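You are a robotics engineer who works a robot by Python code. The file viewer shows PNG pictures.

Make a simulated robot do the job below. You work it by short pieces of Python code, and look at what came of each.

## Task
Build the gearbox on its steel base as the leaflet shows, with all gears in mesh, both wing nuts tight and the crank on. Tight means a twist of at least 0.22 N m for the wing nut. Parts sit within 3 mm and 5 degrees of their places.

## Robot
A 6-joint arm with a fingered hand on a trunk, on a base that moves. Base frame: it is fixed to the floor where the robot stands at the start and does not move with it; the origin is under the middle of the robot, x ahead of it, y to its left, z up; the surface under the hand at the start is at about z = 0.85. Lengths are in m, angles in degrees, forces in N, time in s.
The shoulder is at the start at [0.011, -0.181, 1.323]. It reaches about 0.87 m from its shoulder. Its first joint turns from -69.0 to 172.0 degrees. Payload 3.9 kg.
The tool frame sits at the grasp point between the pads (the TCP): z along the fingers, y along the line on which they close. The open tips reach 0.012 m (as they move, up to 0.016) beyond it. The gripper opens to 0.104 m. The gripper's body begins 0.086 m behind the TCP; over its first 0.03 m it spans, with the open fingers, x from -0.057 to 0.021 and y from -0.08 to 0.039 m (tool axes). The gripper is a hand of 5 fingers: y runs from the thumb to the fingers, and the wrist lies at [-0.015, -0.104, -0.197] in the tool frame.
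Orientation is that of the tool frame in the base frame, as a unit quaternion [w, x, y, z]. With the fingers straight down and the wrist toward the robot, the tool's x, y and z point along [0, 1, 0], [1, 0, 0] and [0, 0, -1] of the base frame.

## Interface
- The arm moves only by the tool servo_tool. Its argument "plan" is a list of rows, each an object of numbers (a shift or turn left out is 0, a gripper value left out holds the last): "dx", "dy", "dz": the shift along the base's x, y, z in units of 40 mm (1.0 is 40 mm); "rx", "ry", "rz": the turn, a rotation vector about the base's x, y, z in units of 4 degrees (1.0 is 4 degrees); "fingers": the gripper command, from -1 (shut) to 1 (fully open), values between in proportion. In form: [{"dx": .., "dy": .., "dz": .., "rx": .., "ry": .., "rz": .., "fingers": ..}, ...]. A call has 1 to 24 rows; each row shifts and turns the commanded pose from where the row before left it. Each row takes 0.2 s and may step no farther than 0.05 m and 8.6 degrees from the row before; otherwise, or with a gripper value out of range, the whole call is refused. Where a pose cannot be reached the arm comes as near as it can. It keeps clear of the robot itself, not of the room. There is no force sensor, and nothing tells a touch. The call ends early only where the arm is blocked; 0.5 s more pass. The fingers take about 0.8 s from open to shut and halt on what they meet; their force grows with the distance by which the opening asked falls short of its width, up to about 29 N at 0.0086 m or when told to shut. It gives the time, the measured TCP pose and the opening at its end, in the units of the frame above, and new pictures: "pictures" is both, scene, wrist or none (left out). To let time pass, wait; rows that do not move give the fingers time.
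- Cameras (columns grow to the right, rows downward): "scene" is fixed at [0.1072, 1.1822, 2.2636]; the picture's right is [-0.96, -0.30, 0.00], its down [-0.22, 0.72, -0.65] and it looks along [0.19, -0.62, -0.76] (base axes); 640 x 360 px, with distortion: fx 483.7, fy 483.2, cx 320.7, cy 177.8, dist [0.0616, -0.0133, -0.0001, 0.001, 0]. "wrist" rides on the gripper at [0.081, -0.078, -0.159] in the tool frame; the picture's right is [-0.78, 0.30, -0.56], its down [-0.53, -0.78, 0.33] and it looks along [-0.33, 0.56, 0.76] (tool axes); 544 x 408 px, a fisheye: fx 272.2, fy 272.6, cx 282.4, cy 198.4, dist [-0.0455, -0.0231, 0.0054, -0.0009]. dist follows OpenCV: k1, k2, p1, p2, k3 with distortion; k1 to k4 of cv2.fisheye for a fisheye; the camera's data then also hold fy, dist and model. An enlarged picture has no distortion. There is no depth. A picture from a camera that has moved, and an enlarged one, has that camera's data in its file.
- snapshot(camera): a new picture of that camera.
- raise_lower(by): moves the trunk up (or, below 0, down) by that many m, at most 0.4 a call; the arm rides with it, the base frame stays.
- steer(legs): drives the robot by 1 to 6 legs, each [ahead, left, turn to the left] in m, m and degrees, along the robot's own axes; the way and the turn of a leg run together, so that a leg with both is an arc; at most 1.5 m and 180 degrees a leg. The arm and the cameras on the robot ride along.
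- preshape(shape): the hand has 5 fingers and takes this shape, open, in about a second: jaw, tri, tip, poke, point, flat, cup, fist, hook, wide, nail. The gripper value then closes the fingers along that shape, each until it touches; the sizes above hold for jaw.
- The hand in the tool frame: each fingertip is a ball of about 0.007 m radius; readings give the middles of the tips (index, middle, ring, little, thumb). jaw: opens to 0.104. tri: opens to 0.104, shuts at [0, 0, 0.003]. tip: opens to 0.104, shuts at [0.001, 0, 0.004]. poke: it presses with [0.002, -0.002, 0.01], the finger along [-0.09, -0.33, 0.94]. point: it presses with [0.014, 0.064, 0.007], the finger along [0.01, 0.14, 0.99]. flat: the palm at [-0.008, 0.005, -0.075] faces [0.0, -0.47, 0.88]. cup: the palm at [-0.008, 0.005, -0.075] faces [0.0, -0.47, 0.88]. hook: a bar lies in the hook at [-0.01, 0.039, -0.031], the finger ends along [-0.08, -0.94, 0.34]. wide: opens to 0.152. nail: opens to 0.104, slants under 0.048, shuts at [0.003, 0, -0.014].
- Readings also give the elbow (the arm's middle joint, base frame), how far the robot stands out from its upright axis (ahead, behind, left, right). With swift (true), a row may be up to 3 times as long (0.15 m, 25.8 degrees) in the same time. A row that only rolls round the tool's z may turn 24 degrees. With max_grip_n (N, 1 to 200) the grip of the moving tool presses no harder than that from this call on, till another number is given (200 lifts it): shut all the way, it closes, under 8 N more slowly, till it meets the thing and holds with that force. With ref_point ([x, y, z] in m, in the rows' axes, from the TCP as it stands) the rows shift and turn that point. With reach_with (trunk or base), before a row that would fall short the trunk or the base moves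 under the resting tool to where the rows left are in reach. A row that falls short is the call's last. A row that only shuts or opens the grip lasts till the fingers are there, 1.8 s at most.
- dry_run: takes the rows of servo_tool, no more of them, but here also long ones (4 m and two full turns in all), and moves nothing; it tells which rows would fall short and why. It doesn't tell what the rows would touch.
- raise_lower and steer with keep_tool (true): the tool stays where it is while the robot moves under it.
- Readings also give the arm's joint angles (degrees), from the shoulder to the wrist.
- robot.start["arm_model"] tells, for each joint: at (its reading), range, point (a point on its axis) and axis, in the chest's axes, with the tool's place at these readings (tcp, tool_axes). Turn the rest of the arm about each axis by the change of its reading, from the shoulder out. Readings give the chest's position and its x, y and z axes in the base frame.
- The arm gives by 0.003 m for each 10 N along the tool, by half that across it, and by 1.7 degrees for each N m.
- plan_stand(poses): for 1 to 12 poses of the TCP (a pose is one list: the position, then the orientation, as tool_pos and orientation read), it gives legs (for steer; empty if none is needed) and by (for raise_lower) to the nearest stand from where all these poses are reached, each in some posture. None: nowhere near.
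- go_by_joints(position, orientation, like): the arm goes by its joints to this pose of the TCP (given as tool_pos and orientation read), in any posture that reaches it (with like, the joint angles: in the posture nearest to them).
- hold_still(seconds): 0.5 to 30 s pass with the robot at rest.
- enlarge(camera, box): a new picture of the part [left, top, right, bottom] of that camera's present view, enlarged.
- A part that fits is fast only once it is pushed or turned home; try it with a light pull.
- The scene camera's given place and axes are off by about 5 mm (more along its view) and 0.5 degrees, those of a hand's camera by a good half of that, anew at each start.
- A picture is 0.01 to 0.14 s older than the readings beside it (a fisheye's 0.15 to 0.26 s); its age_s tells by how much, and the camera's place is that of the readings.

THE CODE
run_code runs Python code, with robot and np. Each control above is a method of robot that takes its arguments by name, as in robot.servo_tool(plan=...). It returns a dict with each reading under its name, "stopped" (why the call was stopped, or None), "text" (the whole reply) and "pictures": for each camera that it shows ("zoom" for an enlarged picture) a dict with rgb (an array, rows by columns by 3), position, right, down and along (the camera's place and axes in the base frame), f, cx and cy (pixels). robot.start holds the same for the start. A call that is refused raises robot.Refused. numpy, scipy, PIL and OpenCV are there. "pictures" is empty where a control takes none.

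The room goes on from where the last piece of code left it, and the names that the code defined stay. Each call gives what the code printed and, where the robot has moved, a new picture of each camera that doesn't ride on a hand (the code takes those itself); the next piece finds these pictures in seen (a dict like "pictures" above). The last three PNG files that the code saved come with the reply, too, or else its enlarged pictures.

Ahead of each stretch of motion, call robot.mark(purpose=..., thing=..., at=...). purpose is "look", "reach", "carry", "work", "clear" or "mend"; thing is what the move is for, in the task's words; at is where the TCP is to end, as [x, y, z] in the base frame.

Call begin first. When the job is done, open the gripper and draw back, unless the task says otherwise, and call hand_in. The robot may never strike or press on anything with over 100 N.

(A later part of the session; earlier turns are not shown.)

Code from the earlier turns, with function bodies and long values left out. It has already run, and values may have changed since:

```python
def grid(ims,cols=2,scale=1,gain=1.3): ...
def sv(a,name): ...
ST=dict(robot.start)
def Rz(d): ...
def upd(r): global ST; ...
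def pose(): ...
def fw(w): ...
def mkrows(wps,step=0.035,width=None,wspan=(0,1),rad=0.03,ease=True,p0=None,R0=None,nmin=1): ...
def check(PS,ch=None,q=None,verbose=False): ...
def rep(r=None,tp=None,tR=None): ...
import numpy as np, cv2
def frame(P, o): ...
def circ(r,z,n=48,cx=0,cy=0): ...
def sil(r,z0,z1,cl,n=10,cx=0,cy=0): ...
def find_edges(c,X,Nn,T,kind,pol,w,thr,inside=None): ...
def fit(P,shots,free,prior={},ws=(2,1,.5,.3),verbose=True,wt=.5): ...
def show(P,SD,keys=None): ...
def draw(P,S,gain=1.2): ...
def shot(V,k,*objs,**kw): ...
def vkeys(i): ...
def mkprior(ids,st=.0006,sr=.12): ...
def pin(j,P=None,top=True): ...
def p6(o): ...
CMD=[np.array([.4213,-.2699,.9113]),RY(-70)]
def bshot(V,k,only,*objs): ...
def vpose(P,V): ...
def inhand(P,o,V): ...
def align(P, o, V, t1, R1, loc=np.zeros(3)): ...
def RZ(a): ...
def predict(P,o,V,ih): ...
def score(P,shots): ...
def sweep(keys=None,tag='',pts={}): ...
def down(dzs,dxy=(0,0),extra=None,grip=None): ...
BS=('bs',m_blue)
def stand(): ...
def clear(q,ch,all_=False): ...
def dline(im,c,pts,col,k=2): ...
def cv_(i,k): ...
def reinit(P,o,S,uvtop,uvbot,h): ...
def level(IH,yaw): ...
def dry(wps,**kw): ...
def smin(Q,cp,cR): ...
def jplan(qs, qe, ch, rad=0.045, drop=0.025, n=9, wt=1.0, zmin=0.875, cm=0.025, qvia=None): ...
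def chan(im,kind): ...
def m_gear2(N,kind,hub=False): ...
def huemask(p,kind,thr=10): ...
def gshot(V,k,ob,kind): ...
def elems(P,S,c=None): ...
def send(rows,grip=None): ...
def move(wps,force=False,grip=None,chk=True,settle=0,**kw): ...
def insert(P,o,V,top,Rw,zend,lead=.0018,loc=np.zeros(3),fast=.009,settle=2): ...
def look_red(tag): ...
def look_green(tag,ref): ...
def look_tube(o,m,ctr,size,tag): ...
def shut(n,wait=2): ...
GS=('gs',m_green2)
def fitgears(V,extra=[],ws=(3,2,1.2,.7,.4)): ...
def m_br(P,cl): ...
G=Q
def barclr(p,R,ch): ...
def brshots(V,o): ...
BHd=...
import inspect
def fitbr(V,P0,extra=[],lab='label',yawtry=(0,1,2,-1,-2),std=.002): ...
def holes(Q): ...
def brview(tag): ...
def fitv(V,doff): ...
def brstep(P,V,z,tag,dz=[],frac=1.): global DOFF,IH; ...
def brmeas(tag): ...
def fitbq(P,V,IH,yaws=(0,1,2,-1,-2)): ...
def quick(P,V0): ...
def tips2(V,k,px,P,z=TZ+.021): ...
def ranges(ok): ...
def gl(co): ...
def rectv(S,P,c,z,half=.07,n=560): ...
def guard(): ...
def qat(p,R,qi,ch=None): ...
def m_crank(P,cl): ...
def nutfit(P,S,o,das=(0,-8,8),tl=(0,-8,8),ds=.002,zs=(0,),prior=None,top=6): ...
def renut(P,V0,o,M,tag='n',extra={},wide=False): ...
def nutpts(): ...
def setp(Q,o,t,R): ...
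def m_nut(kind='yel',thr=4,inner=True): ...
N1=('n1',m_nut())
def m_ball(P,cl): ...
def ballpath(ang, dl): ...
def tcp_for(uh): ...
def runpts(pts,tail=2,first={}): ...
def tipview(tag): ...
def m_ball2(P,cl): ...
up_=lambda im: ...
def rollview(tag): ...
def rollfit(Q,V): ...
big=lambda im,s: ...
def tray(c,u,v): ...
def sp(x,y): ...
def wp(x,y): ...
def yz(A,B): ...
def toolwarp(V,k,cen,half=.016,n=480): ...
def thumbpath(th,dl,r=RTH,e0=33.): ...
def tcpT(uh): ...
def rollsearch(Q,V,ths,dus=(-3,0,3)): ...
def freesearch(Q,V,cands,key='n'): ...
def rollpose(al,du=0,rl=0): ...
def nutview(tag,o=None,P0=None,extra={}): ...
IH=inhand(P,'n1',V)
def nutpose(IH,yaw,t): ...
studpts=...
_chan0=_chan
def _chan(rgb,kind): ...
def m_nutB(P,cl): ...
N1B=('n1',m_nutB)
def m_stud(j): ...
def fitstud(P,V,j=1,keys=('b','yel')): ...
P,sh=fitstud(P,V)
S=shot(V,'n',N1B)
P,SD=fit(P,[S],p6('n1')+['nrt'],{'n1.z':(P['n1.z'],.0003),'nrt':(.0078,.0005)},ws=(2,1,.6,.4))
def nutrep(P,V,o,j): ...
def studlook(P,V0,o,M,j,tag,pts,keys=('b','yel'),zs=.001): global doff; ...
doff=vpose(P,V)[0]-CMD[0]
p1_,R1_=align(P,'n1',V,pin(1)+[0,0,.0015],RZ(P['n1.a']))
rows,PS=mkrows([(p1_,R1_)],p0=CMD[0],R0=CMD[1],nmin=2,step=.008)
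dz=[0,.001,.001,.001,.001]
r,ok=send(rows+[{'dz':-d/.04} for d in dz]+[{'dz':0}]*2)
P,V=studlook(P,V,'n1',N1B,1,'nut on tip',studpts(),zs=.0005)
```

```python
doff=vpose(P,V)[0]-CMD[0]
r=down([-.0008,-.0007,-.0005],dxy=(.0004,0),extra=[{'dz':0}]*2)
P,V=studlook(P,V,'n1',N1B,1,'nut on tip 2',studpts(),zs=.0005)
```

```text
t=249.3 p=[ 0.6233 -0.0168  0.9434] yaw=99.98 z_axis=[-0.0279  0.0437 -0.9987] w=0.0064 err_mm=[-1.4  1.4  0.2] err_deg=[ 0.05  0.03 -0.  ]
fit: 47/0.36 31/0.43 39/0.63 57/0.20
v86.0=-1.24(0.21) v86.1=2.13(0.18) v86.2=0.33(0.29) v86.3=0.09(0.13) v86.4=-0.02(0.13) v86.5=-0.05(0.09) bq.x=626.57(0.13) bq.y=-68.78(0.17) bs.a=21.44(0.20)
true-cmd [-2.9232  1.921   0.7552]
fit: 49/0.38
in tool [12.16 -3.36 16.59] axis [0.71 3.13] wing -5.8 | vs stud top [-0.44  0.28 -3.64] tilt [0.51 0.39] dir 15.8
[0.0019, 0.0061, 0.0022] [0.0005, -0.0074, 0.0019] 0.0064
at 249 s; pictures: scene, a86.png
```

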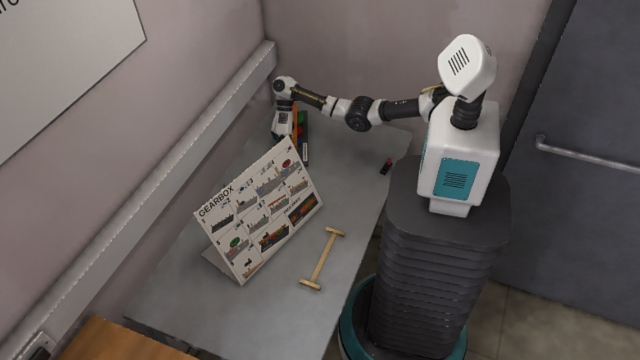

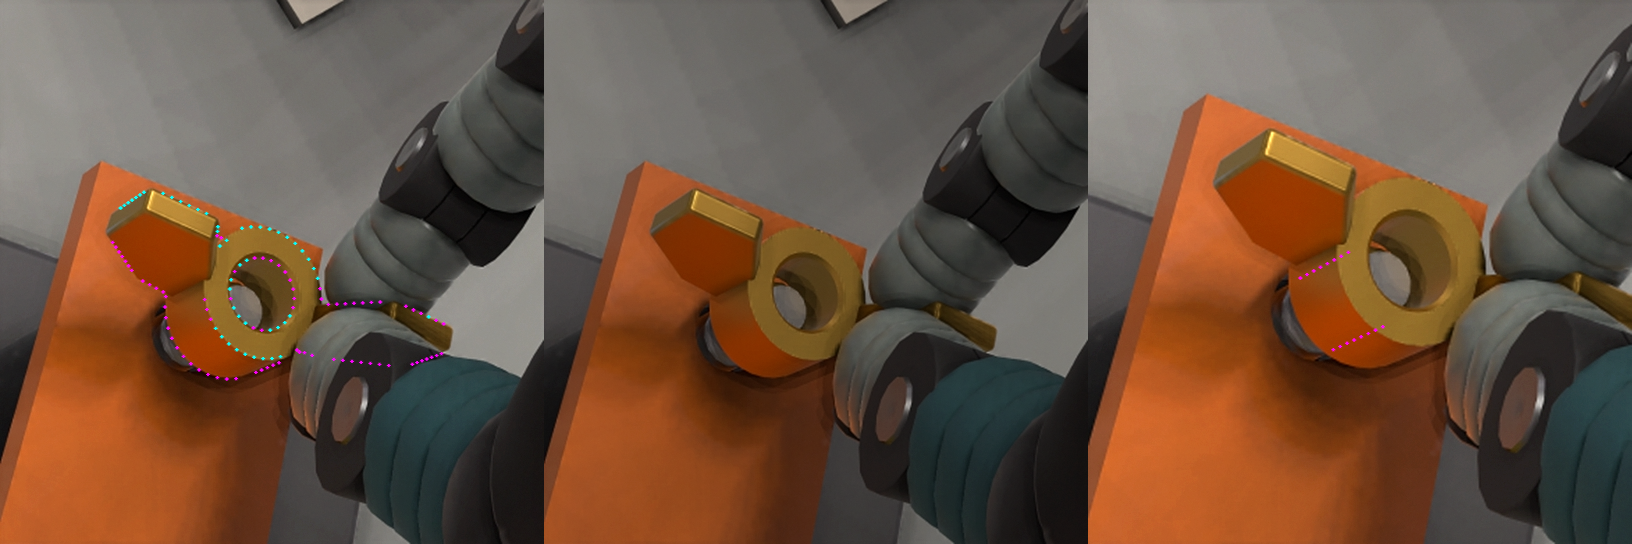

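```python
doff=vpose(P,V)[0]-CMD[0]
r=down([-.0008,-.0007,-.0005],dxy=(.0002,-.0001),extra=[{'dz':0}]*2)
P,V=studlook(P,V,'n1',N1B,1,'nut on tip 3',studpts(),zs=.0007)
```

```text
t=250.5 p=[ 0.6234 -0.0182  0.9408] yaw=99.98 z_axis=[-0.0279  0.0437 -0.9987] w=0.0068 err_mm=[-1.5  0.1 -0.4] err_deg=[ 0.05  0.03 -0.  ]
fit: 46/0.31 32/0.47 38/0.67 37/0.29
v87.0=-1.26(0.21) v87.1=1.27(0.18) v87.2=0.99(0.28) v87.3=0.03(0.13) v87.4=-0.04(0.13) v87.5=0.02(0.09) bq.x=626.57(0.14) bq.y=-68.82(0.17) bs.a=21.50(0.21)
true-cmd [-2.7737  1.4391  1.2476]
fit: 46/0.32
in tool [12.11 -3.67 16.48] axis [0.64 2.7 ] wing -5.7 | vs stud top [ 0.03 -0.57 -5.07] tilt [ 0.57 -0.05] dir 15.7
[0.0019, 0.0061, 0.0022] [0.0005, -0.0074, 0.0019] 0.0068
at 251 s; pictures: scene, a87.png
```

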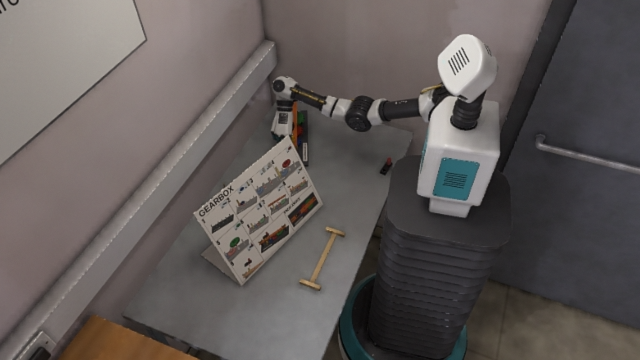

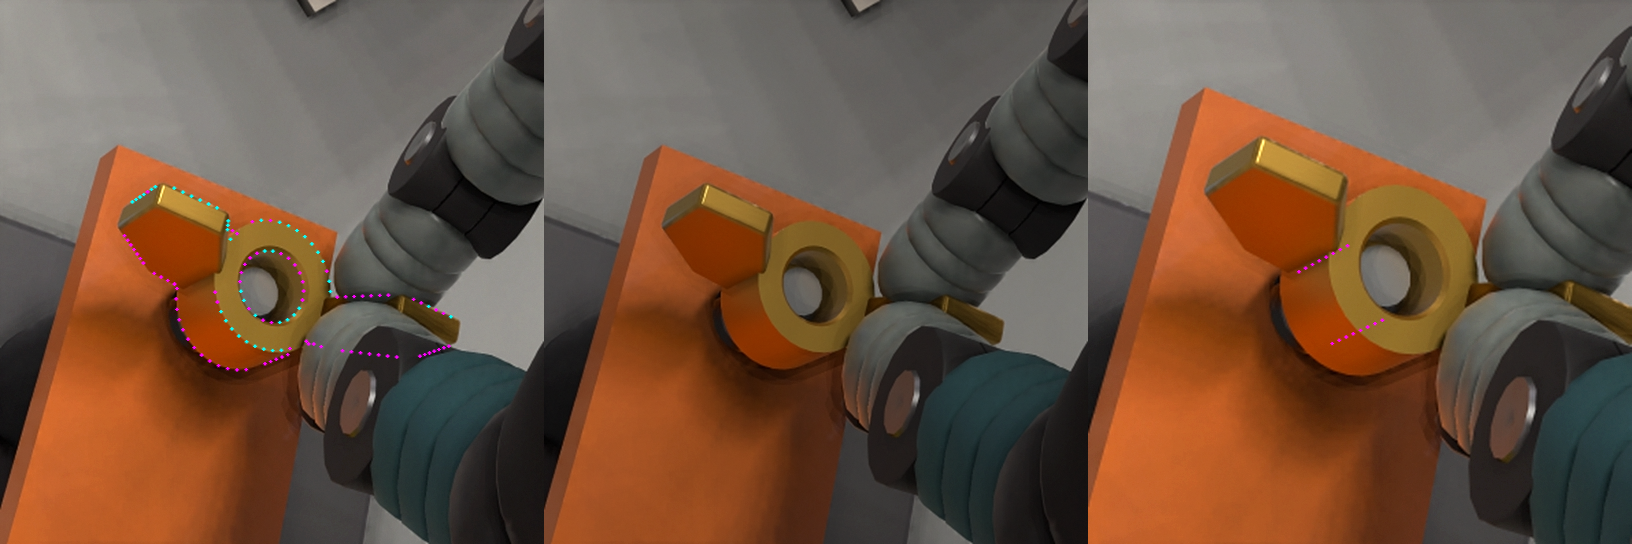

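```python
doff=np.array([-.0028,.0017,.0008])
r=down([-.0008,-.0007,-.0005],extra=[{'dz':0}]*2)
P,V=studlook(P,V,'n1',N1B,1,'nut on tip 4',studpts(),zs=.001)
```

```text
t=251.6 p=[ 0.6237 -0.018   0.9382] yaw=99.98 z_axis=[-0.0279  0.0437 -0.9987] w=0.0067 err_mm=[-1.2  0.3 -1. ] err_deg=[ 0.05  0.03 -0.  ]
fit: 46/0.34 25/0.26 37/0.70 59/0.16
v88.0=-2.00(0.19) v88.1=1.03(0.17) v88.2=-0.11(0.27) v88.3=0.04(0.13) v88.4=-0.03(0.13) v88.5=0.04(0.09) bq.x=626.61(0.14) bq.y=-68.79(0.16) bs.a=21.45(0.20)
true-cmd [-3.0382  1.4844 -0.6442]
fit: 43/0.24
in tool [11.95 -3.39 16.35] axis [1.09 2.67] wing -4.8 | vs stud top [-0.12 -0.24 -8.81] tilt [ 0.18 -0.15] dir 14.8
[0.0019, 0.0061, 0.0022] [0.0005, -0.0074, 0.0019] 0.0067
at 252 s; pictures: scene, a88.png
```

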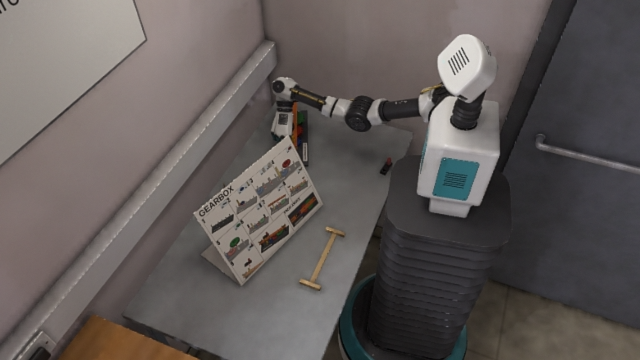

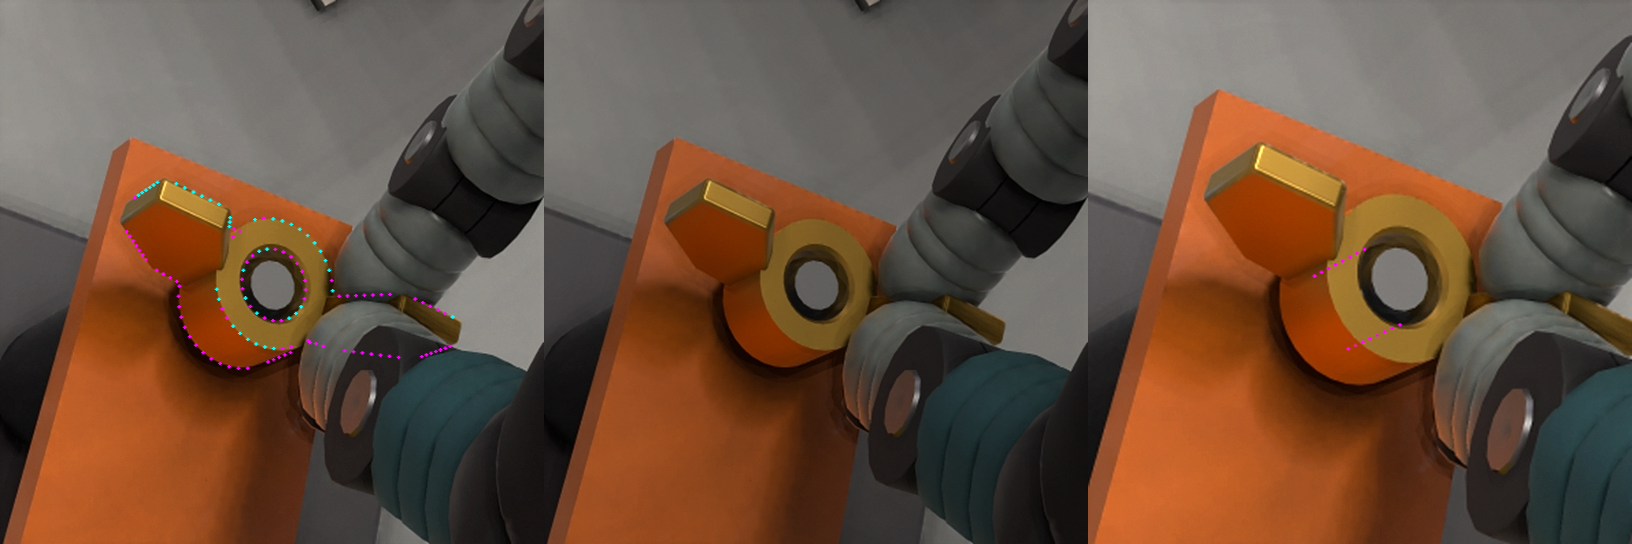

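```python
doff=np.array([-.003,.0015,.0002])
r=down([-.0008,-.0007],extra=[{'dz':0}]*2)
P,V=studlook(P,V,'n1',N1B,1,'nut on tip 5',studpts(),zs=.001)
```

```text
t=252.5 p=[ 0.6239 -0.0181  0.9378] yaw=99.98 z_axis=[-0.0279  0.0437 -0.9987] w=0.0068 err_mm=[-1.   0.2  0.1] err_deg=[ 0.05  0.03 -0.  ]
fit: 47/0.39 28/0.42 41/0.67 58/0.26
v89.0=-1.84(0.19) v89.1=0.99(0.17) v89.2=0.02(0.26) v89.3=0.04(0.13) v89.4=-0.03(0.13) v89.5=0.05(0.09) bq.x=626.57(0.13) bq.y=-68.81(0.16) bs.a=21.48(0.20)
true-cmd [-2.7139  1.3245  0.6258]
fit: 44/0.29
in tool [12.18 -3.05 16.34] axis [1.02 2.43] wing -4.6 | vs stud top [-0.07 -0.11 -9.01] tilt [ 0.24 -0.37] dir 14.5
[0.0018, 0.0059, 0.0032] [0.0005, -0.0074, 0.0019] 0.0068
at 253 s; pictures: scene, a89.png
```

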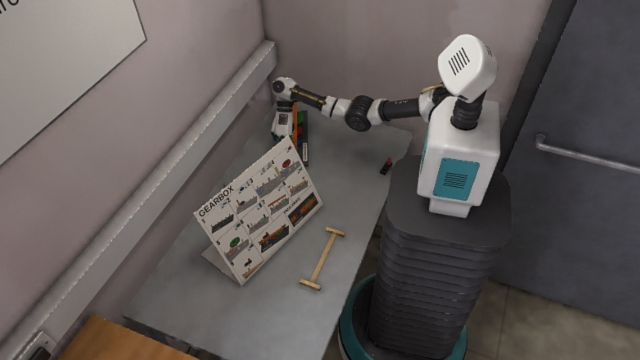

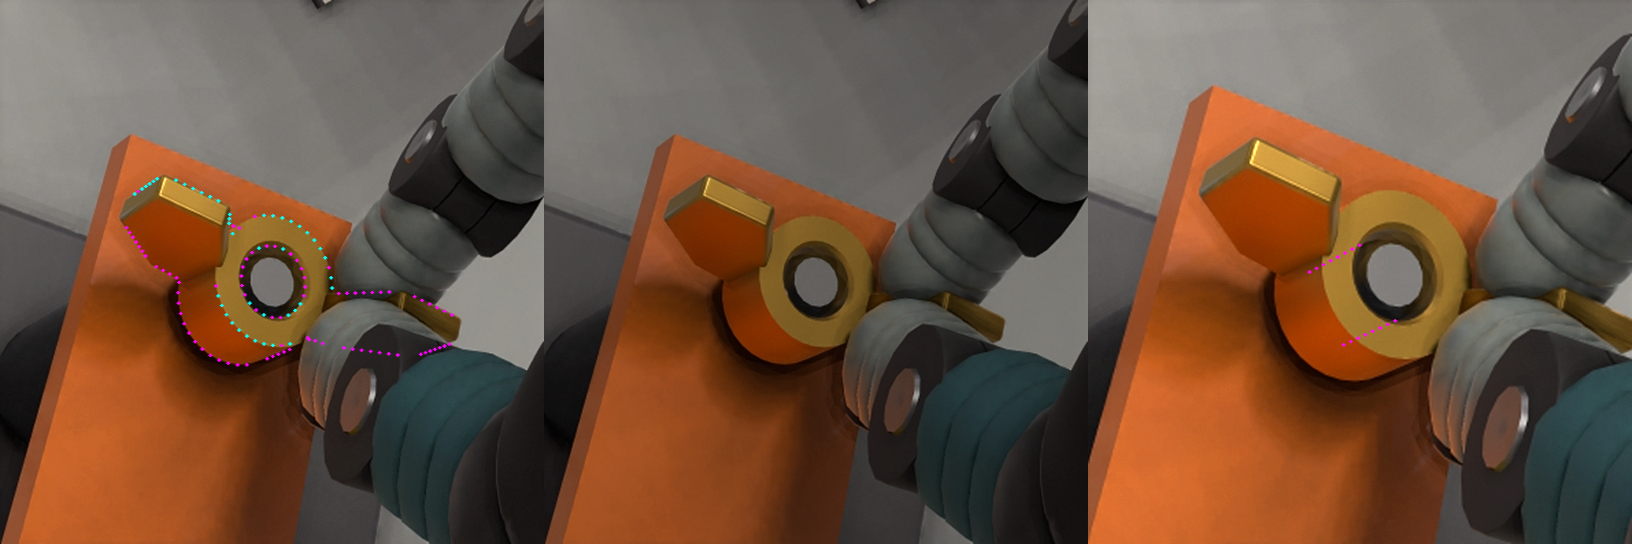

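```python
doff=vpose(P,V)[0]-CMD[0]; PS1,VS1e=dict(P),V
def twist(cen,ang,dz=0,per=8.,tail=2,grip=None,ease=True):
    # turn the tool about the upright through cen (commanded coordinates)
    n=int(np.ceil(abs(ang)/per)); sp=np.array([.5]+[1]*(n-1)+[.5]) if ease else np.ones(n); ts=np.r_[0,np.cumsum(sp)/sp.sum()]
    PS=[(cen+Rz(ang*t)@(CMD[0]-cen)+[0,0,dz*t],Rz(ang*t)@CMD[1]) for t in ts]; assert check(PS)
    rows=[dict(zip(('dx','dy','dz','rz'),[float(x) for x in np.r_[(b[0]-a[0])/.04,ang*(t1-t0)/4]])) for a,b,t0,t1 in zip(PS,PS[1:],ts,ts[1:])]
    r,ok=send(rows+[{'dz':0}]*tail,grip)
    if ok: CMD[:]=PS[-1]
    rep(r,*CMD); return r
robot.mark(purpose='work',thing='wing nut',at=[float(x) for x in pin(1)+[0,0,.005]])
cen=pin(1)-(doff+np.array([-.001,.002,.0007]))/2
r=twist(cen,-84,-.0005)
doff=np.array([-.001,.002,.0007])
P,V=studlook(P,V,'n1',N1B,1,'nut turned',studpts(),zs=.001)
```

```text
check: err 0.0000 margin 8 maxstep 9 (0.061, 'leaf:hand') [ 20.  13.   0.  97.  20. -77.  -8.]
t=255.4 p=[ 0.6165 -0.0352  0.9385] yaw=15.94 z_axis=[ 0.0357  0.0307 -0.9989] w=0.0071 err_mm=[-1.6 -0.1  1.3] err_deg=[-0.05  0.23 -0.04]
fit: 31/0.13 13/0.77 2/1.03 29/0.44
v90.0=0.41(0.28) v90.1=3.10(0.23) v90.2=0.69(0.49) v90.3=-0.03(0.14) v90.4=0.00(0.14) v90.5=0.15(0.12) bq.x=626.73(0.21) bq.y=-69.15(0.29) bs.a=21.89(0.34)
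true-cmd [-0.7823  2.9     1.1915]
fit: 54/0.31
in tool [12.25 -4.33 16.35] axis [1.1 2.5] wing -9.7 | vs stud top [ 0.01  0.19 -8.98] tilt [ 0.04 -0.2 ] dir -64.2
[0.002, 0.0063, 0.002] [0.0005, -0.0074, 0.0019] 0.0071
at 255 s; pictures: scene, a90.png
```

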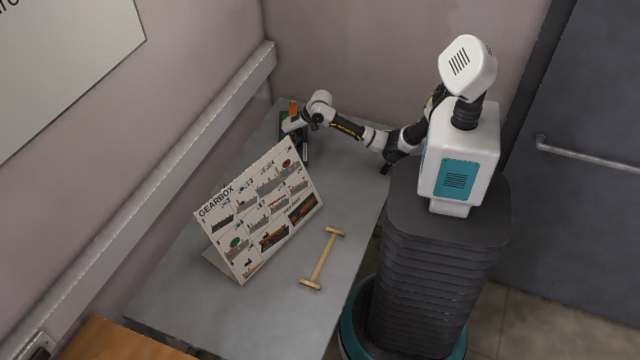

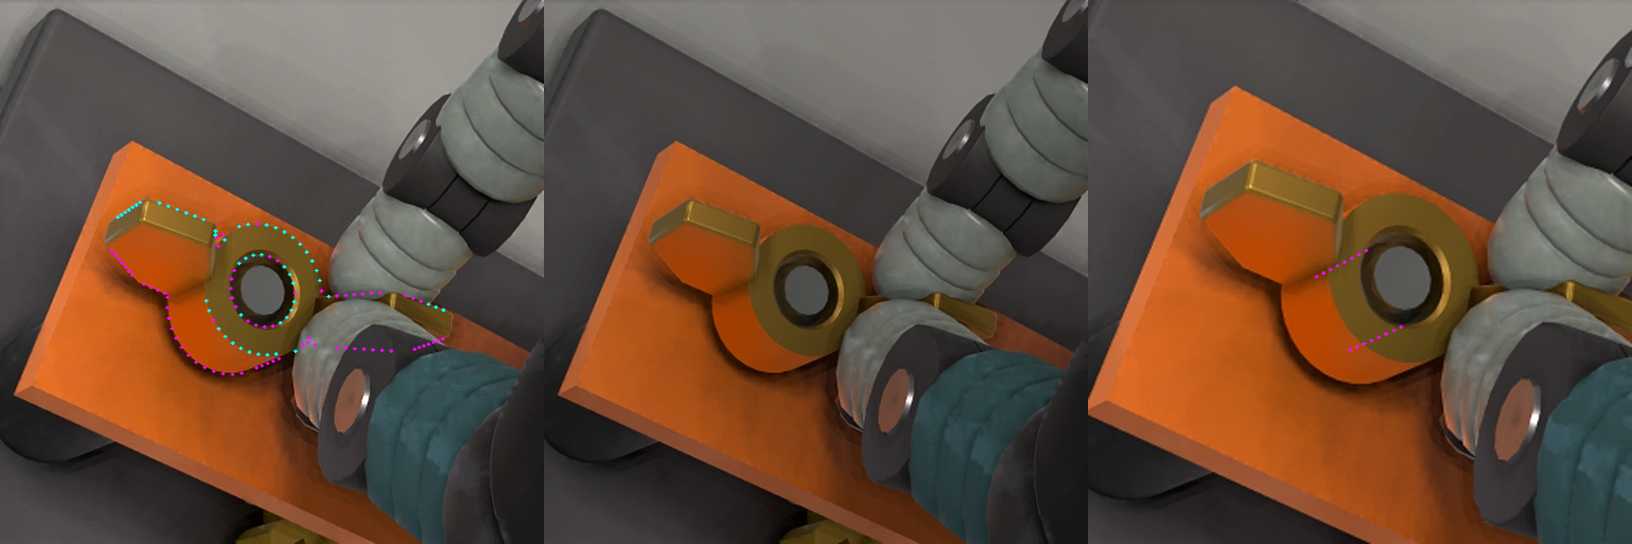

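```python
TIPI=np.array([-.0017,.0308,.0044])
def circpts(j,a0,a1,z0,z1,tip,Rr=.0195,per=30.):
    n=int(np.ceil(abs(a1-a0)/per)); out=[]
    for f in np.linspace(0,1,n+1):
        a=np.radians(a0+(a1-a0)*f); out.append(np.r_[pin(j)[:2]+Rr*np.array([np.cos(a),np.sin(a)]),z0+(z1-z0)*f]-CMD[1]@tip-doff)
    return out
def runpts(pts,tail=2,fing={},grip=None):
    assert check([(p,CMD[1]) for p in pts])
    rows=[];p=CMD[0]
    for x in pts: d=(x-p)/.04; rows.append(dict(dx=float(d[0]),dy=float(d[1]),dz=float(d[2]))); p=x
    for i,w in fing.items(): rows[i]['fingers']=fw(w)
    r,ok=send(rows+[{'dz':0}]*tail,grip)
    if ok: CMD[0]=np.array(p)
    rep(r,*CMD); return r
def nutZ(P,V,o,M,j,a0,z0,das=(0,-12,12),dzs=(0,-.001,.001)):
    S=shot(V,'n',M); best=[]
    for da in das:
        for dz in dzs:
            Q=dict(P); Q.update({o+'.x':pin(j)[0],o+'.y':pin(j)[1],o+'.z':z0+dz,o+'.a':np.radians(a0+da),o+'.rx':0,o+'.ry':0})
            Q,SD=fit(Q,[S],[o+'.'+k for k in 'xyza'],{o+'.x':(pin(j)[0],.0002),o+'.y':(pin(j)[1],.0002)},ws=(2,1,.6,.4),verbose=False); best.append((score(Q,[S]),Q))
    best.sort(key=lambda b:-b[0]); Q=best[0][1]; score(Q,[S]); print([int(b[0]) for b in best[:4]],'nut vs stud top',np.round((frame(Q,o)[0]-pin(j))*1e3,2),'dir %.1f'%np.degrees(Q[o+'.a'])); return Q,S
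def spinlook(P,o,M,j,tag,pts,a0,z0,keys=('b','yel'),**kw):
    pts=dict(pts); pts['n']=(np.r_[pin(j)[:2],z0+.01],.03); V=sweep(tag=tag,pts=pts); Q=dict(P)
    for i in range(3): Q['v%s.%d'%(V['id'],i)]=float((CMD[0]+doff-V['pose'][0])[i])
    Q,sh=fitstud(Q,V,j,keys); Q,S=nutZ(Q,V,o,M,j,a0,z0,**kw); print(ST['fingertips'][0],ST['fingertips'][4],ST['width'])
    sv(grid([draw(Q,S),S['p']['rgb']]+[draw(Q,s) for s in sh[:4]],3,gain=1.1),'a%d.png'%V['id']); return Q,V
doff=np.array([-.0008,.0024,.0008]); zn=pin(1)[2]-.0093
cp_=circpts(1,-24,-434,zn+.0138,zn+.0125,TIPI); pc=CMD[0].copy()
pts=[pc+(cp_[0]-pc)*.15,pc+(cp_[0]-pc)*.6]+cp_
r=runpts(pts,fing={0:.022,1:.042,2:.05})
P,V=spinlook(P,'n1',N1B,1,'spin 1',studpts(),-434-26,zn-.0014)
```

```text
check: err 0.0000 margin 32 maxstep 2 (0.058, 'table:elbow') [ 14.  17.   0. 104.  24. -77.  -6.]
t=259.7 p=[ 0.5847 -0.0502  0.9366] yaw=15.94 z_axis=[ 0.0381  0.0339 -0.9987] w=0.0504 err_mm=[-1.6 -0.8  0.1] err_deg=[ 0.13  0.1  -0.04]
fit: 28/0.13 35/0.27 16/0.53 4/0.35
v91.0=-0.11(0.23) v91.1=2.08(0.18) v91.2=0.48(0.39) v91.3=0.03(0.13) v91.4=-0.03(0.14) v91.5=0.02(0.11) bq.x=626.75(0.19) bq.y=-68.98(0.16) bs.a=21.30(0.43)
true-cmd [-1.0424  2.2669  1.6537]
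[51, 51, 49, 49] nut vs stud top [  0.01   0.06 -10.71] dir -454.0
[-0.0013, 0.0323, 0.004] [-0.0006, -0.0339, 0.0023] 0.0504
at 260 s; pictures: scene, a91.png
```

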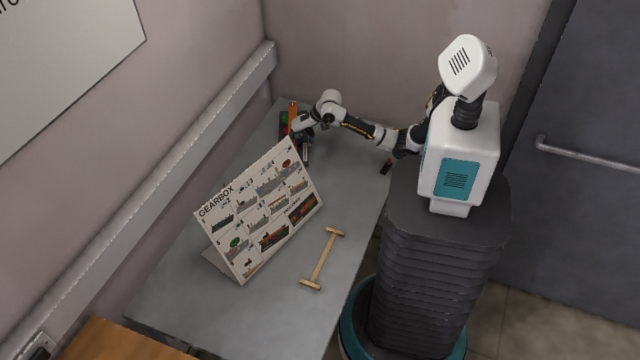

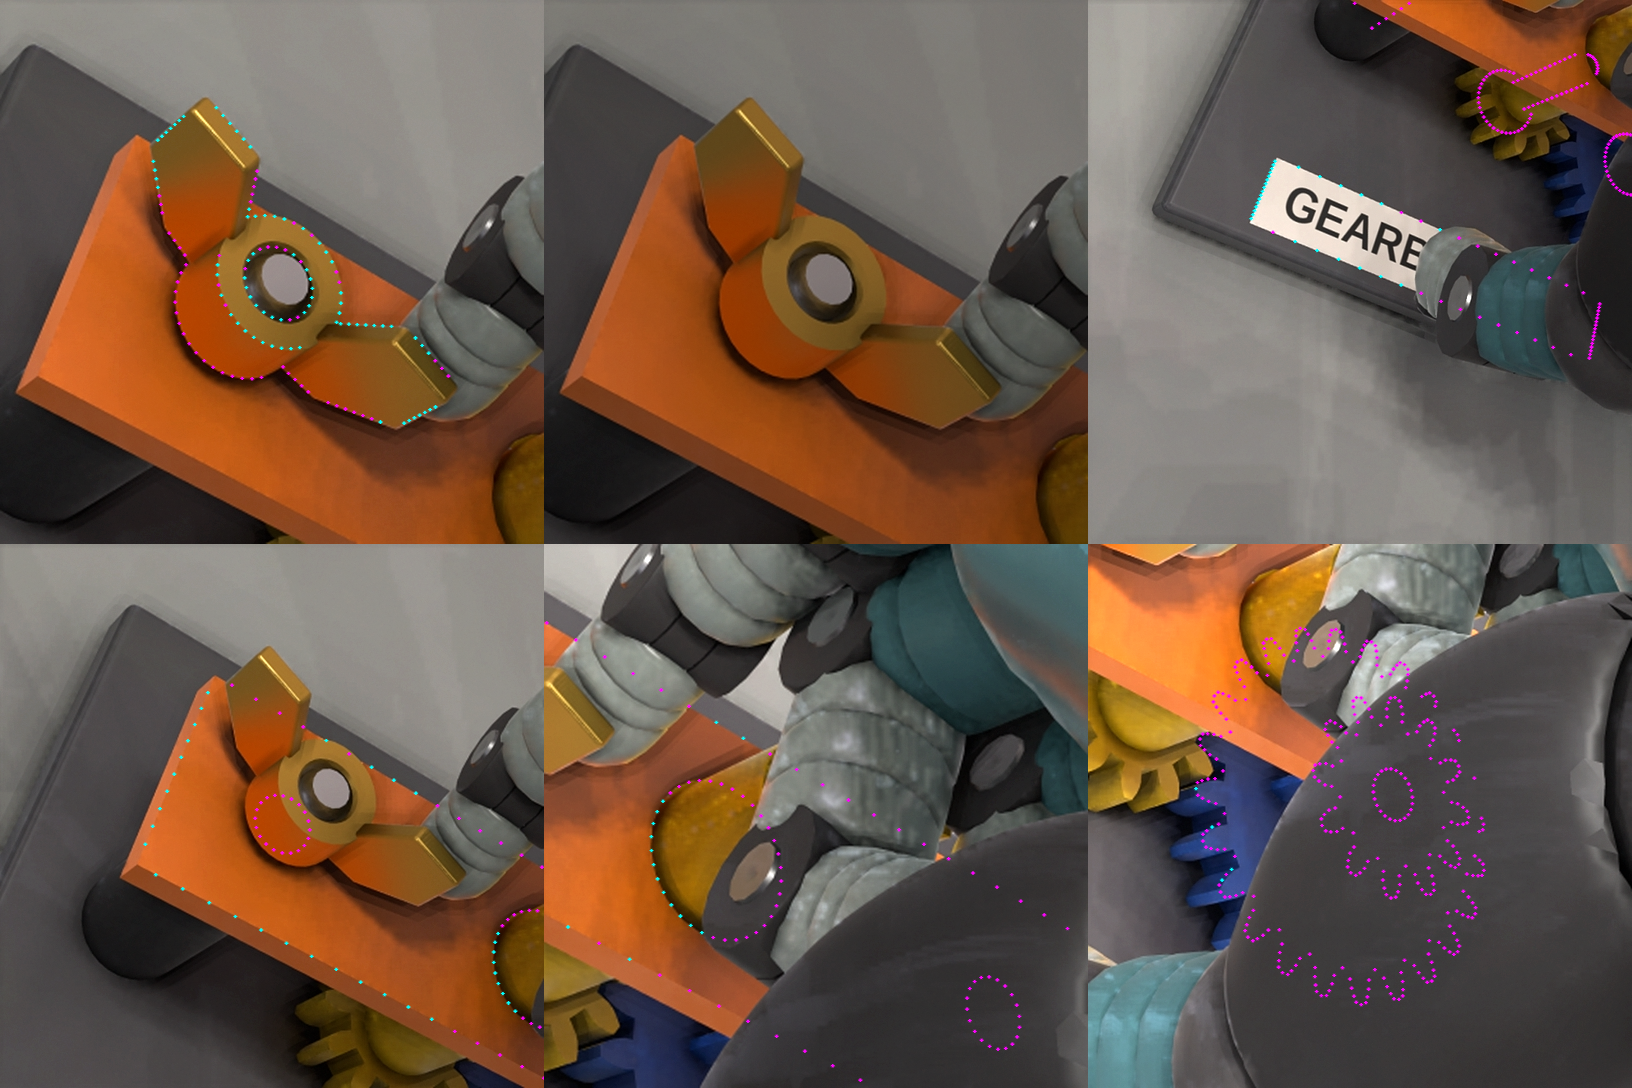

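```python
zn=pin(1)[2]-.0107; doff=np.array([-.001,.0023,.0012])
cp_=circpts(1,-74,-794,zn+.014,zn+.0115,TIPI,Rr=.0182,per=30)
r=runpts(cp_[1:],tail=0)
upd(robot.hold_still(seconds=.5))
def studpts(): return {'label':([.575,-.065,.863],.06),'b':(np.r_[pin(1)[:2],.917],.04),'yel':(pin(2)+[0,0,.03],.03),'st':(pin(1)-[0,0,.005],.016)}
P,V=spinlook(P,'n1',N1B,1,'spin 2',studpts(),-74-26,zn-.0025)
```

```text
check: err 0.0000 margin 32 maxstep 2 (0.057, 'table:elbow') [ 13.  16.   0. 104.  23. -77.  -6.]
t=265.2 p=[ 0.5856 -0.0489  0.9349] yaw=16.10 z_axis=[ 0.0384  0.0311 -0.9988] w=0.053 err_mm=[-0.5 -0.9  1.2] err_deg=[-0.03  0.07  0.12]
fit: 29/0.12 34/0.17 11/0.18
v92.0=0.73(0.23) v92.1=1.19(0.19) v92.2=1.25(0.42) v92.3=0.05(0.13) v92.4=-0.03(0.13) v92.5=-0.03(0.12) bq.x=626.78(0.21) bq.y=-69.02(0.17) bs.a=21.24(0.57)
true-cmd [-0.81    2.1521  1.2029]
[42, 40, 39, 37] nut vs stud top [ -0.03   0.05 -13.15] dir -95.4
[-0.0007, 0.0307, 0.0041] [-0.0006, -0.0339, 0.0023] 0.0497
at 266 s; pictures: scene, a92.png
```

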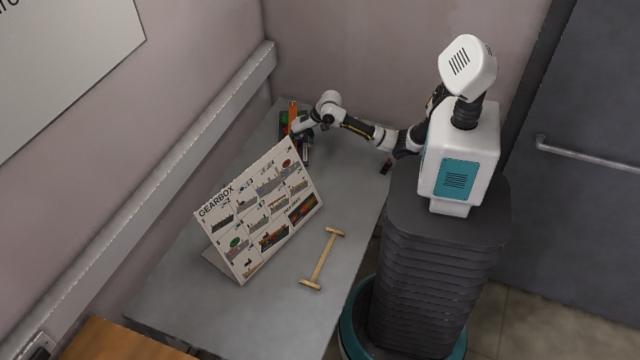

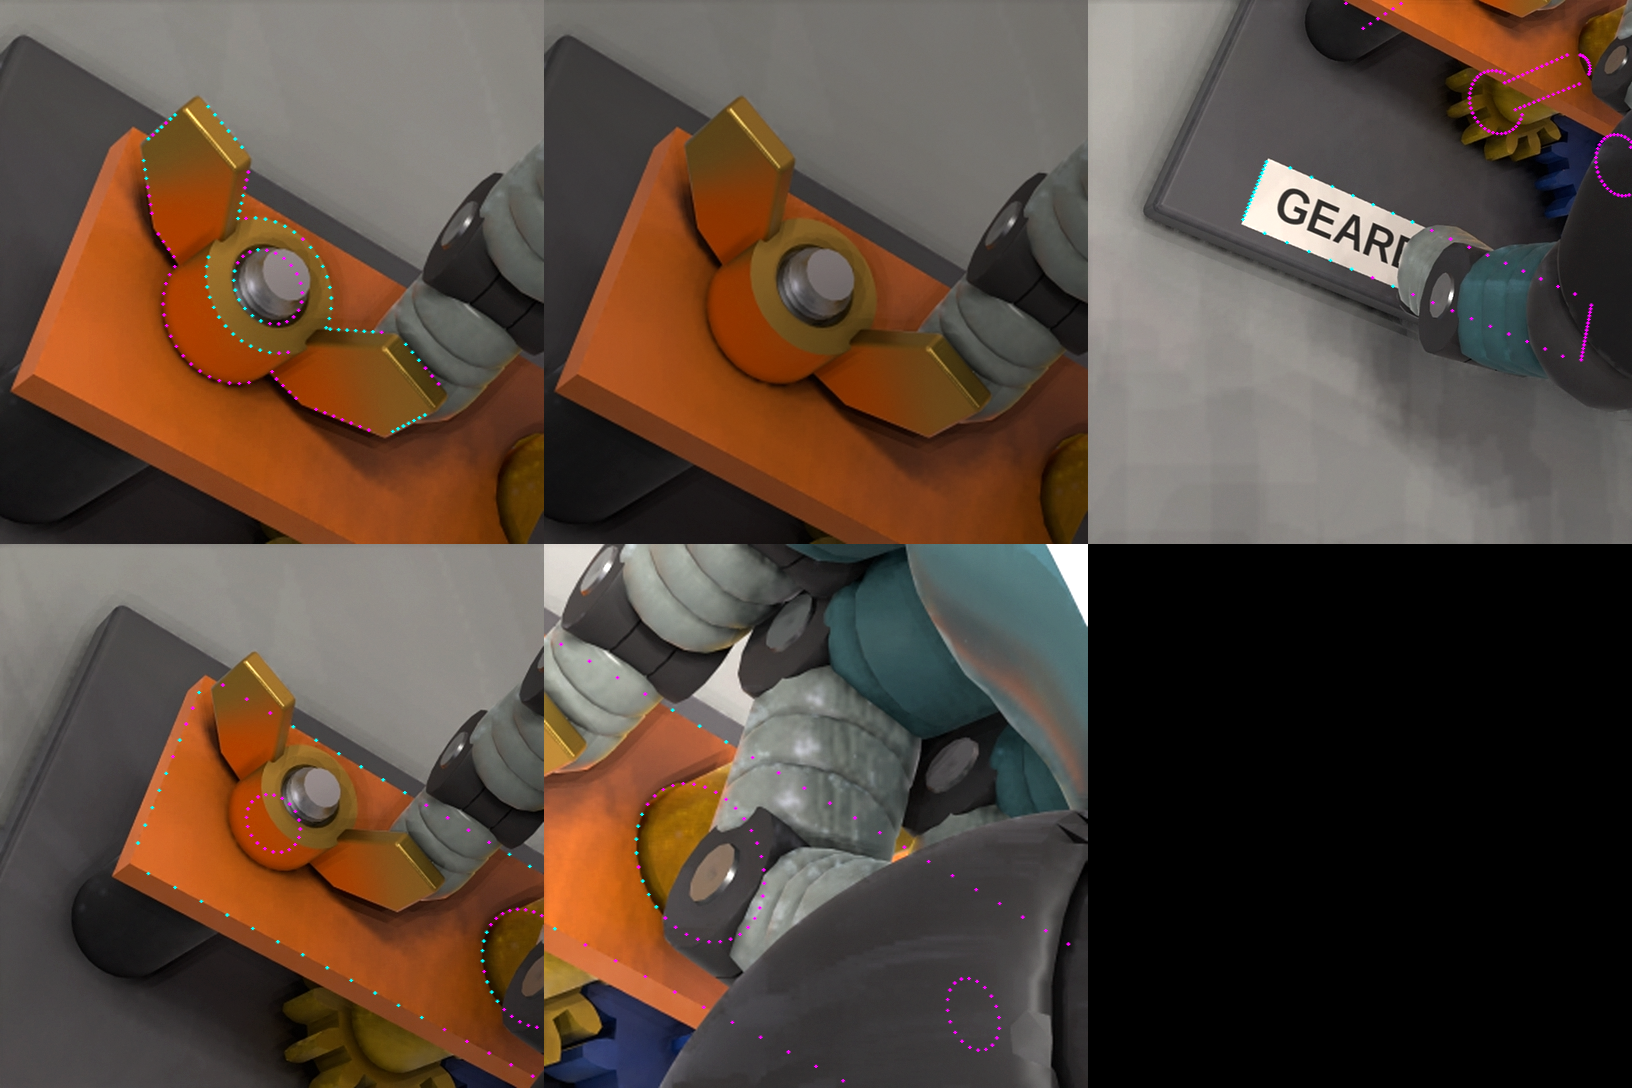

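```python
def quicknut(P,o,M,j,a0,z0,das=(0,10,-8,20)):
    V=sweep(tag='qn',pts={'n':(np.r_[pin(j)[:2],z0+.01],.03),'b':(np.r_[pin(j)[:2],.917],.04)}); Q0=dict(P); vk=vkeys(V['id'])[:2]
    for i in range(3): Q0['v%s.%d'%(V['id'],i)]=float((CMD[0]+doff-V['pose'][0])[i])
    S=shot(V,'n',M); best=[]
    for da in das:
        Q=dict(Q0); Q.update({o+'.x':pin(j)[0],o+'.y':pin(j)[1],o+'.z':z0,o+'.a':np.radians(a0+da),o+'.rx':0,o+'.ry':0})
        try: Q,SD=fit(Q,[S],vk+[o+'.a'],{k:(Q0[k],.0015) for k in vk},ws=(2.5,1.5,.8,.4),verbose=False); best.append((score(Q,[S]),Q))
        except Exception as e: pass
    best.sort(key=lambda b:-b[0]); Q=best[0][1]; score(Q,[S]); return Q,V,S,int(best[0][0])
def feel(P,o,M,j,af,zn,tip,nmax,step=25,first=0,lead=22):
    ims=[]
    for i in range(nmax):
        a1=af-(first if (i==0 and first) else step); z1=zn+(a1-af)/360*.00125
        cp_=circpts(j,af,a1,zn+.014,z1+.014,tip,Rr=.0182,per=30 if (i==0 and first) else 15); af,zn=a1,z1
        rows=[];p=CMD[0]
        for x in cp_[1:]: d=(x-p)/.04; rows.append(dict(dx=float(d[0]),dy=float(d[1]),dz=float(d[2]))); p=x
        r,ok=send(rows+[{'dz':0}]); 
        if not ok: break
        CMD[0]=np.array(p); Q,V,S,sc=quicknut(P,o,M,j,af-lead,zn); gap=af-np.degrees(Q[o+'.a']); ims.append(draw(Q,S))
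        print('finger %.0f nut %.1f gap %.1f score %d'%(af,np.degrees(Q[o+'.a']),gap,sc),'dev',np.round((vpose(Q,V)[0]-CMD[0]-doff)*1e3,1),'read',np.round((pose()[0]-CMD[0])*1e3,1),ST['fingertips'][0],ST['width'])
        if gap<13 or sc<15: break
    sv(grid(ims[-6:],3,gain=1.1),'f%d.png'%V['id']); return Q,V,af,zn
for k in p6('bq'): P[k]=G[k]
P,V,af,zn=feel(P,'n1',N1B,1,-74,pin(1)[2]-.01315,TIPI,6,first=160)
```

```text
finger -234 nut -255.9 gap 21.9 score 17 dev [-2.  -0.5 -0. ] read [-3.1 -0.4  1.6] [0.0015, 0.0298, 0.0044] 0.0487
finger -259 nut -281.6 gap 22.6 score 22 dev [-1.1  0.1 -0. ] read [-2.9  0.7  1.8] [0.0008, 0.0305, 0.0033] 0.05
finger -284 nut -311.1 gap 27.1 score 22 dev [-1.7 -0.  -0. ] read [-2.9  1.4  0.8] [-0.0001, 0.0324, 0.004] 0.0503
finger -309 nut -325.1 gap 16.1 score 32 dev [-2.1  1.1 -0. ] read [-3.   1.7  1.1] [-0.0001, 0.0324, 0.004] 0.0508
finger -334 nut -348.9 gap 14.9 score 45 dev [-1.3  1.  -0. ] read [-2.6  1.7  1.9] [-0.0002, 0.0328, 0.0043] 0.0494
finger -359 nut -372.1 gap 13.1 score 27 dev [-0.1  1.4 -0. ] read [-2.3  1.   1.3] [-0.0003, 0.0338, 0.004] 0.0518
at 273 s; pictures: scene, f98.png
```

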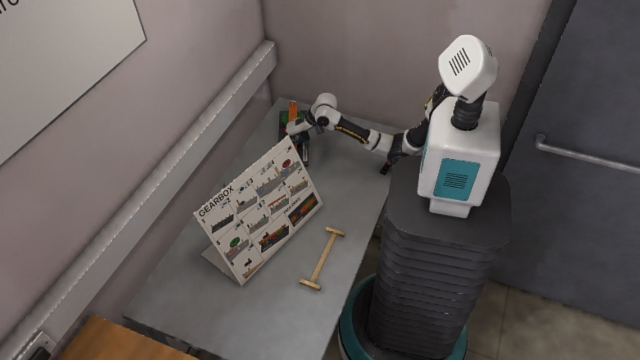

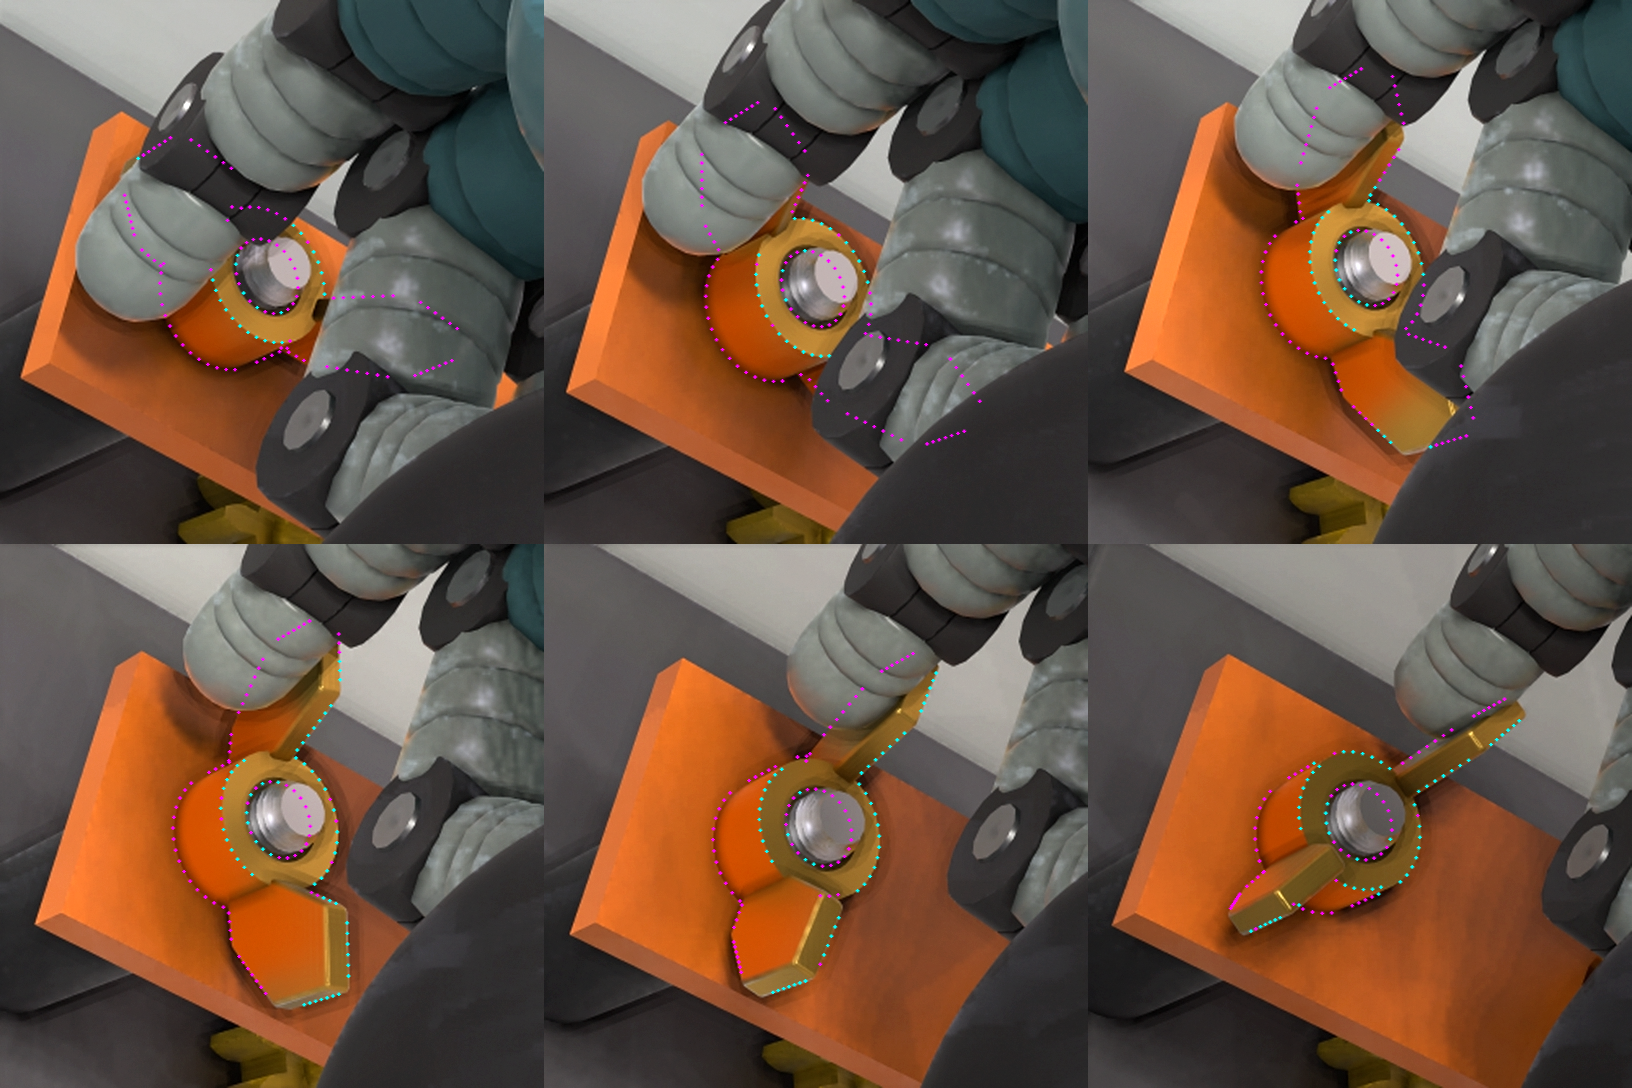

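```python
for k in p6('bq'): P[k]=G[k]
P,V=spinlook(P,'n1',N1B,1,'spin 3',studpts(),-372,zn,das=(0,),dzs=(0,-.0005,.0005))
print(ST['text'])
```

```text
fit: 33/0.12 33/0.22 5/0.42
v99.0=0.20(0.24) v99.1=1.50(0.22) v99.2=1.01(0.48) v99.3=0.04(0.13) v99.4=-0.01(0.14) v99.5=-0.03(0.11) bq.x=626.68(0.21) bq.y=-69.11(0.18) bs.a=21.24(0.57)
true-cmd [-1.9118  4.1486  2.5467]
[29, 28, 25] nut vs stud top [  0.     0.03 -13.89] dir -372.0
[-0.0003, 0.0338, 0.004] [-0.0006, -0.0339, 0.0023] 0.0518
time: 0.0
tool_pos: [0.3862, -0.1507, 1.0664]
orientation: [0.0, 0.707, 0.707, 0.0]
width: 0.1033
shape: jaw
fingertips: [[0.0052, 0.058, 0.0025], [-0.0113, 0.0583, 0.0036], [-0.0277, 0.0588, -0.0002], [-0.0427, 0.0567, -0.0189], [0.0007, -0.0583, 0.0026]]
joint angles: [15.9, 18.1, 0.0, 136.8, -161.7, 113.4, -165.8]
elbow: [0.1239, -0.2813, 1.0277]
trunk travel left (down, up): [-0.425, 0.032]
robot x, y, heading: [0.0016, -0.0009, 0.1]
stands out: [0.463, 0.284, 0.284, 0.35]
chest position: [-0.0286, -0.0032, 1.3228]
chest axes: [[1.0, 0.0, -0.0039], [0.0, 1.0, 0.0023], [0.0039, -0.0023, 1.0]]
at 273 s; pictures: a99.png
```

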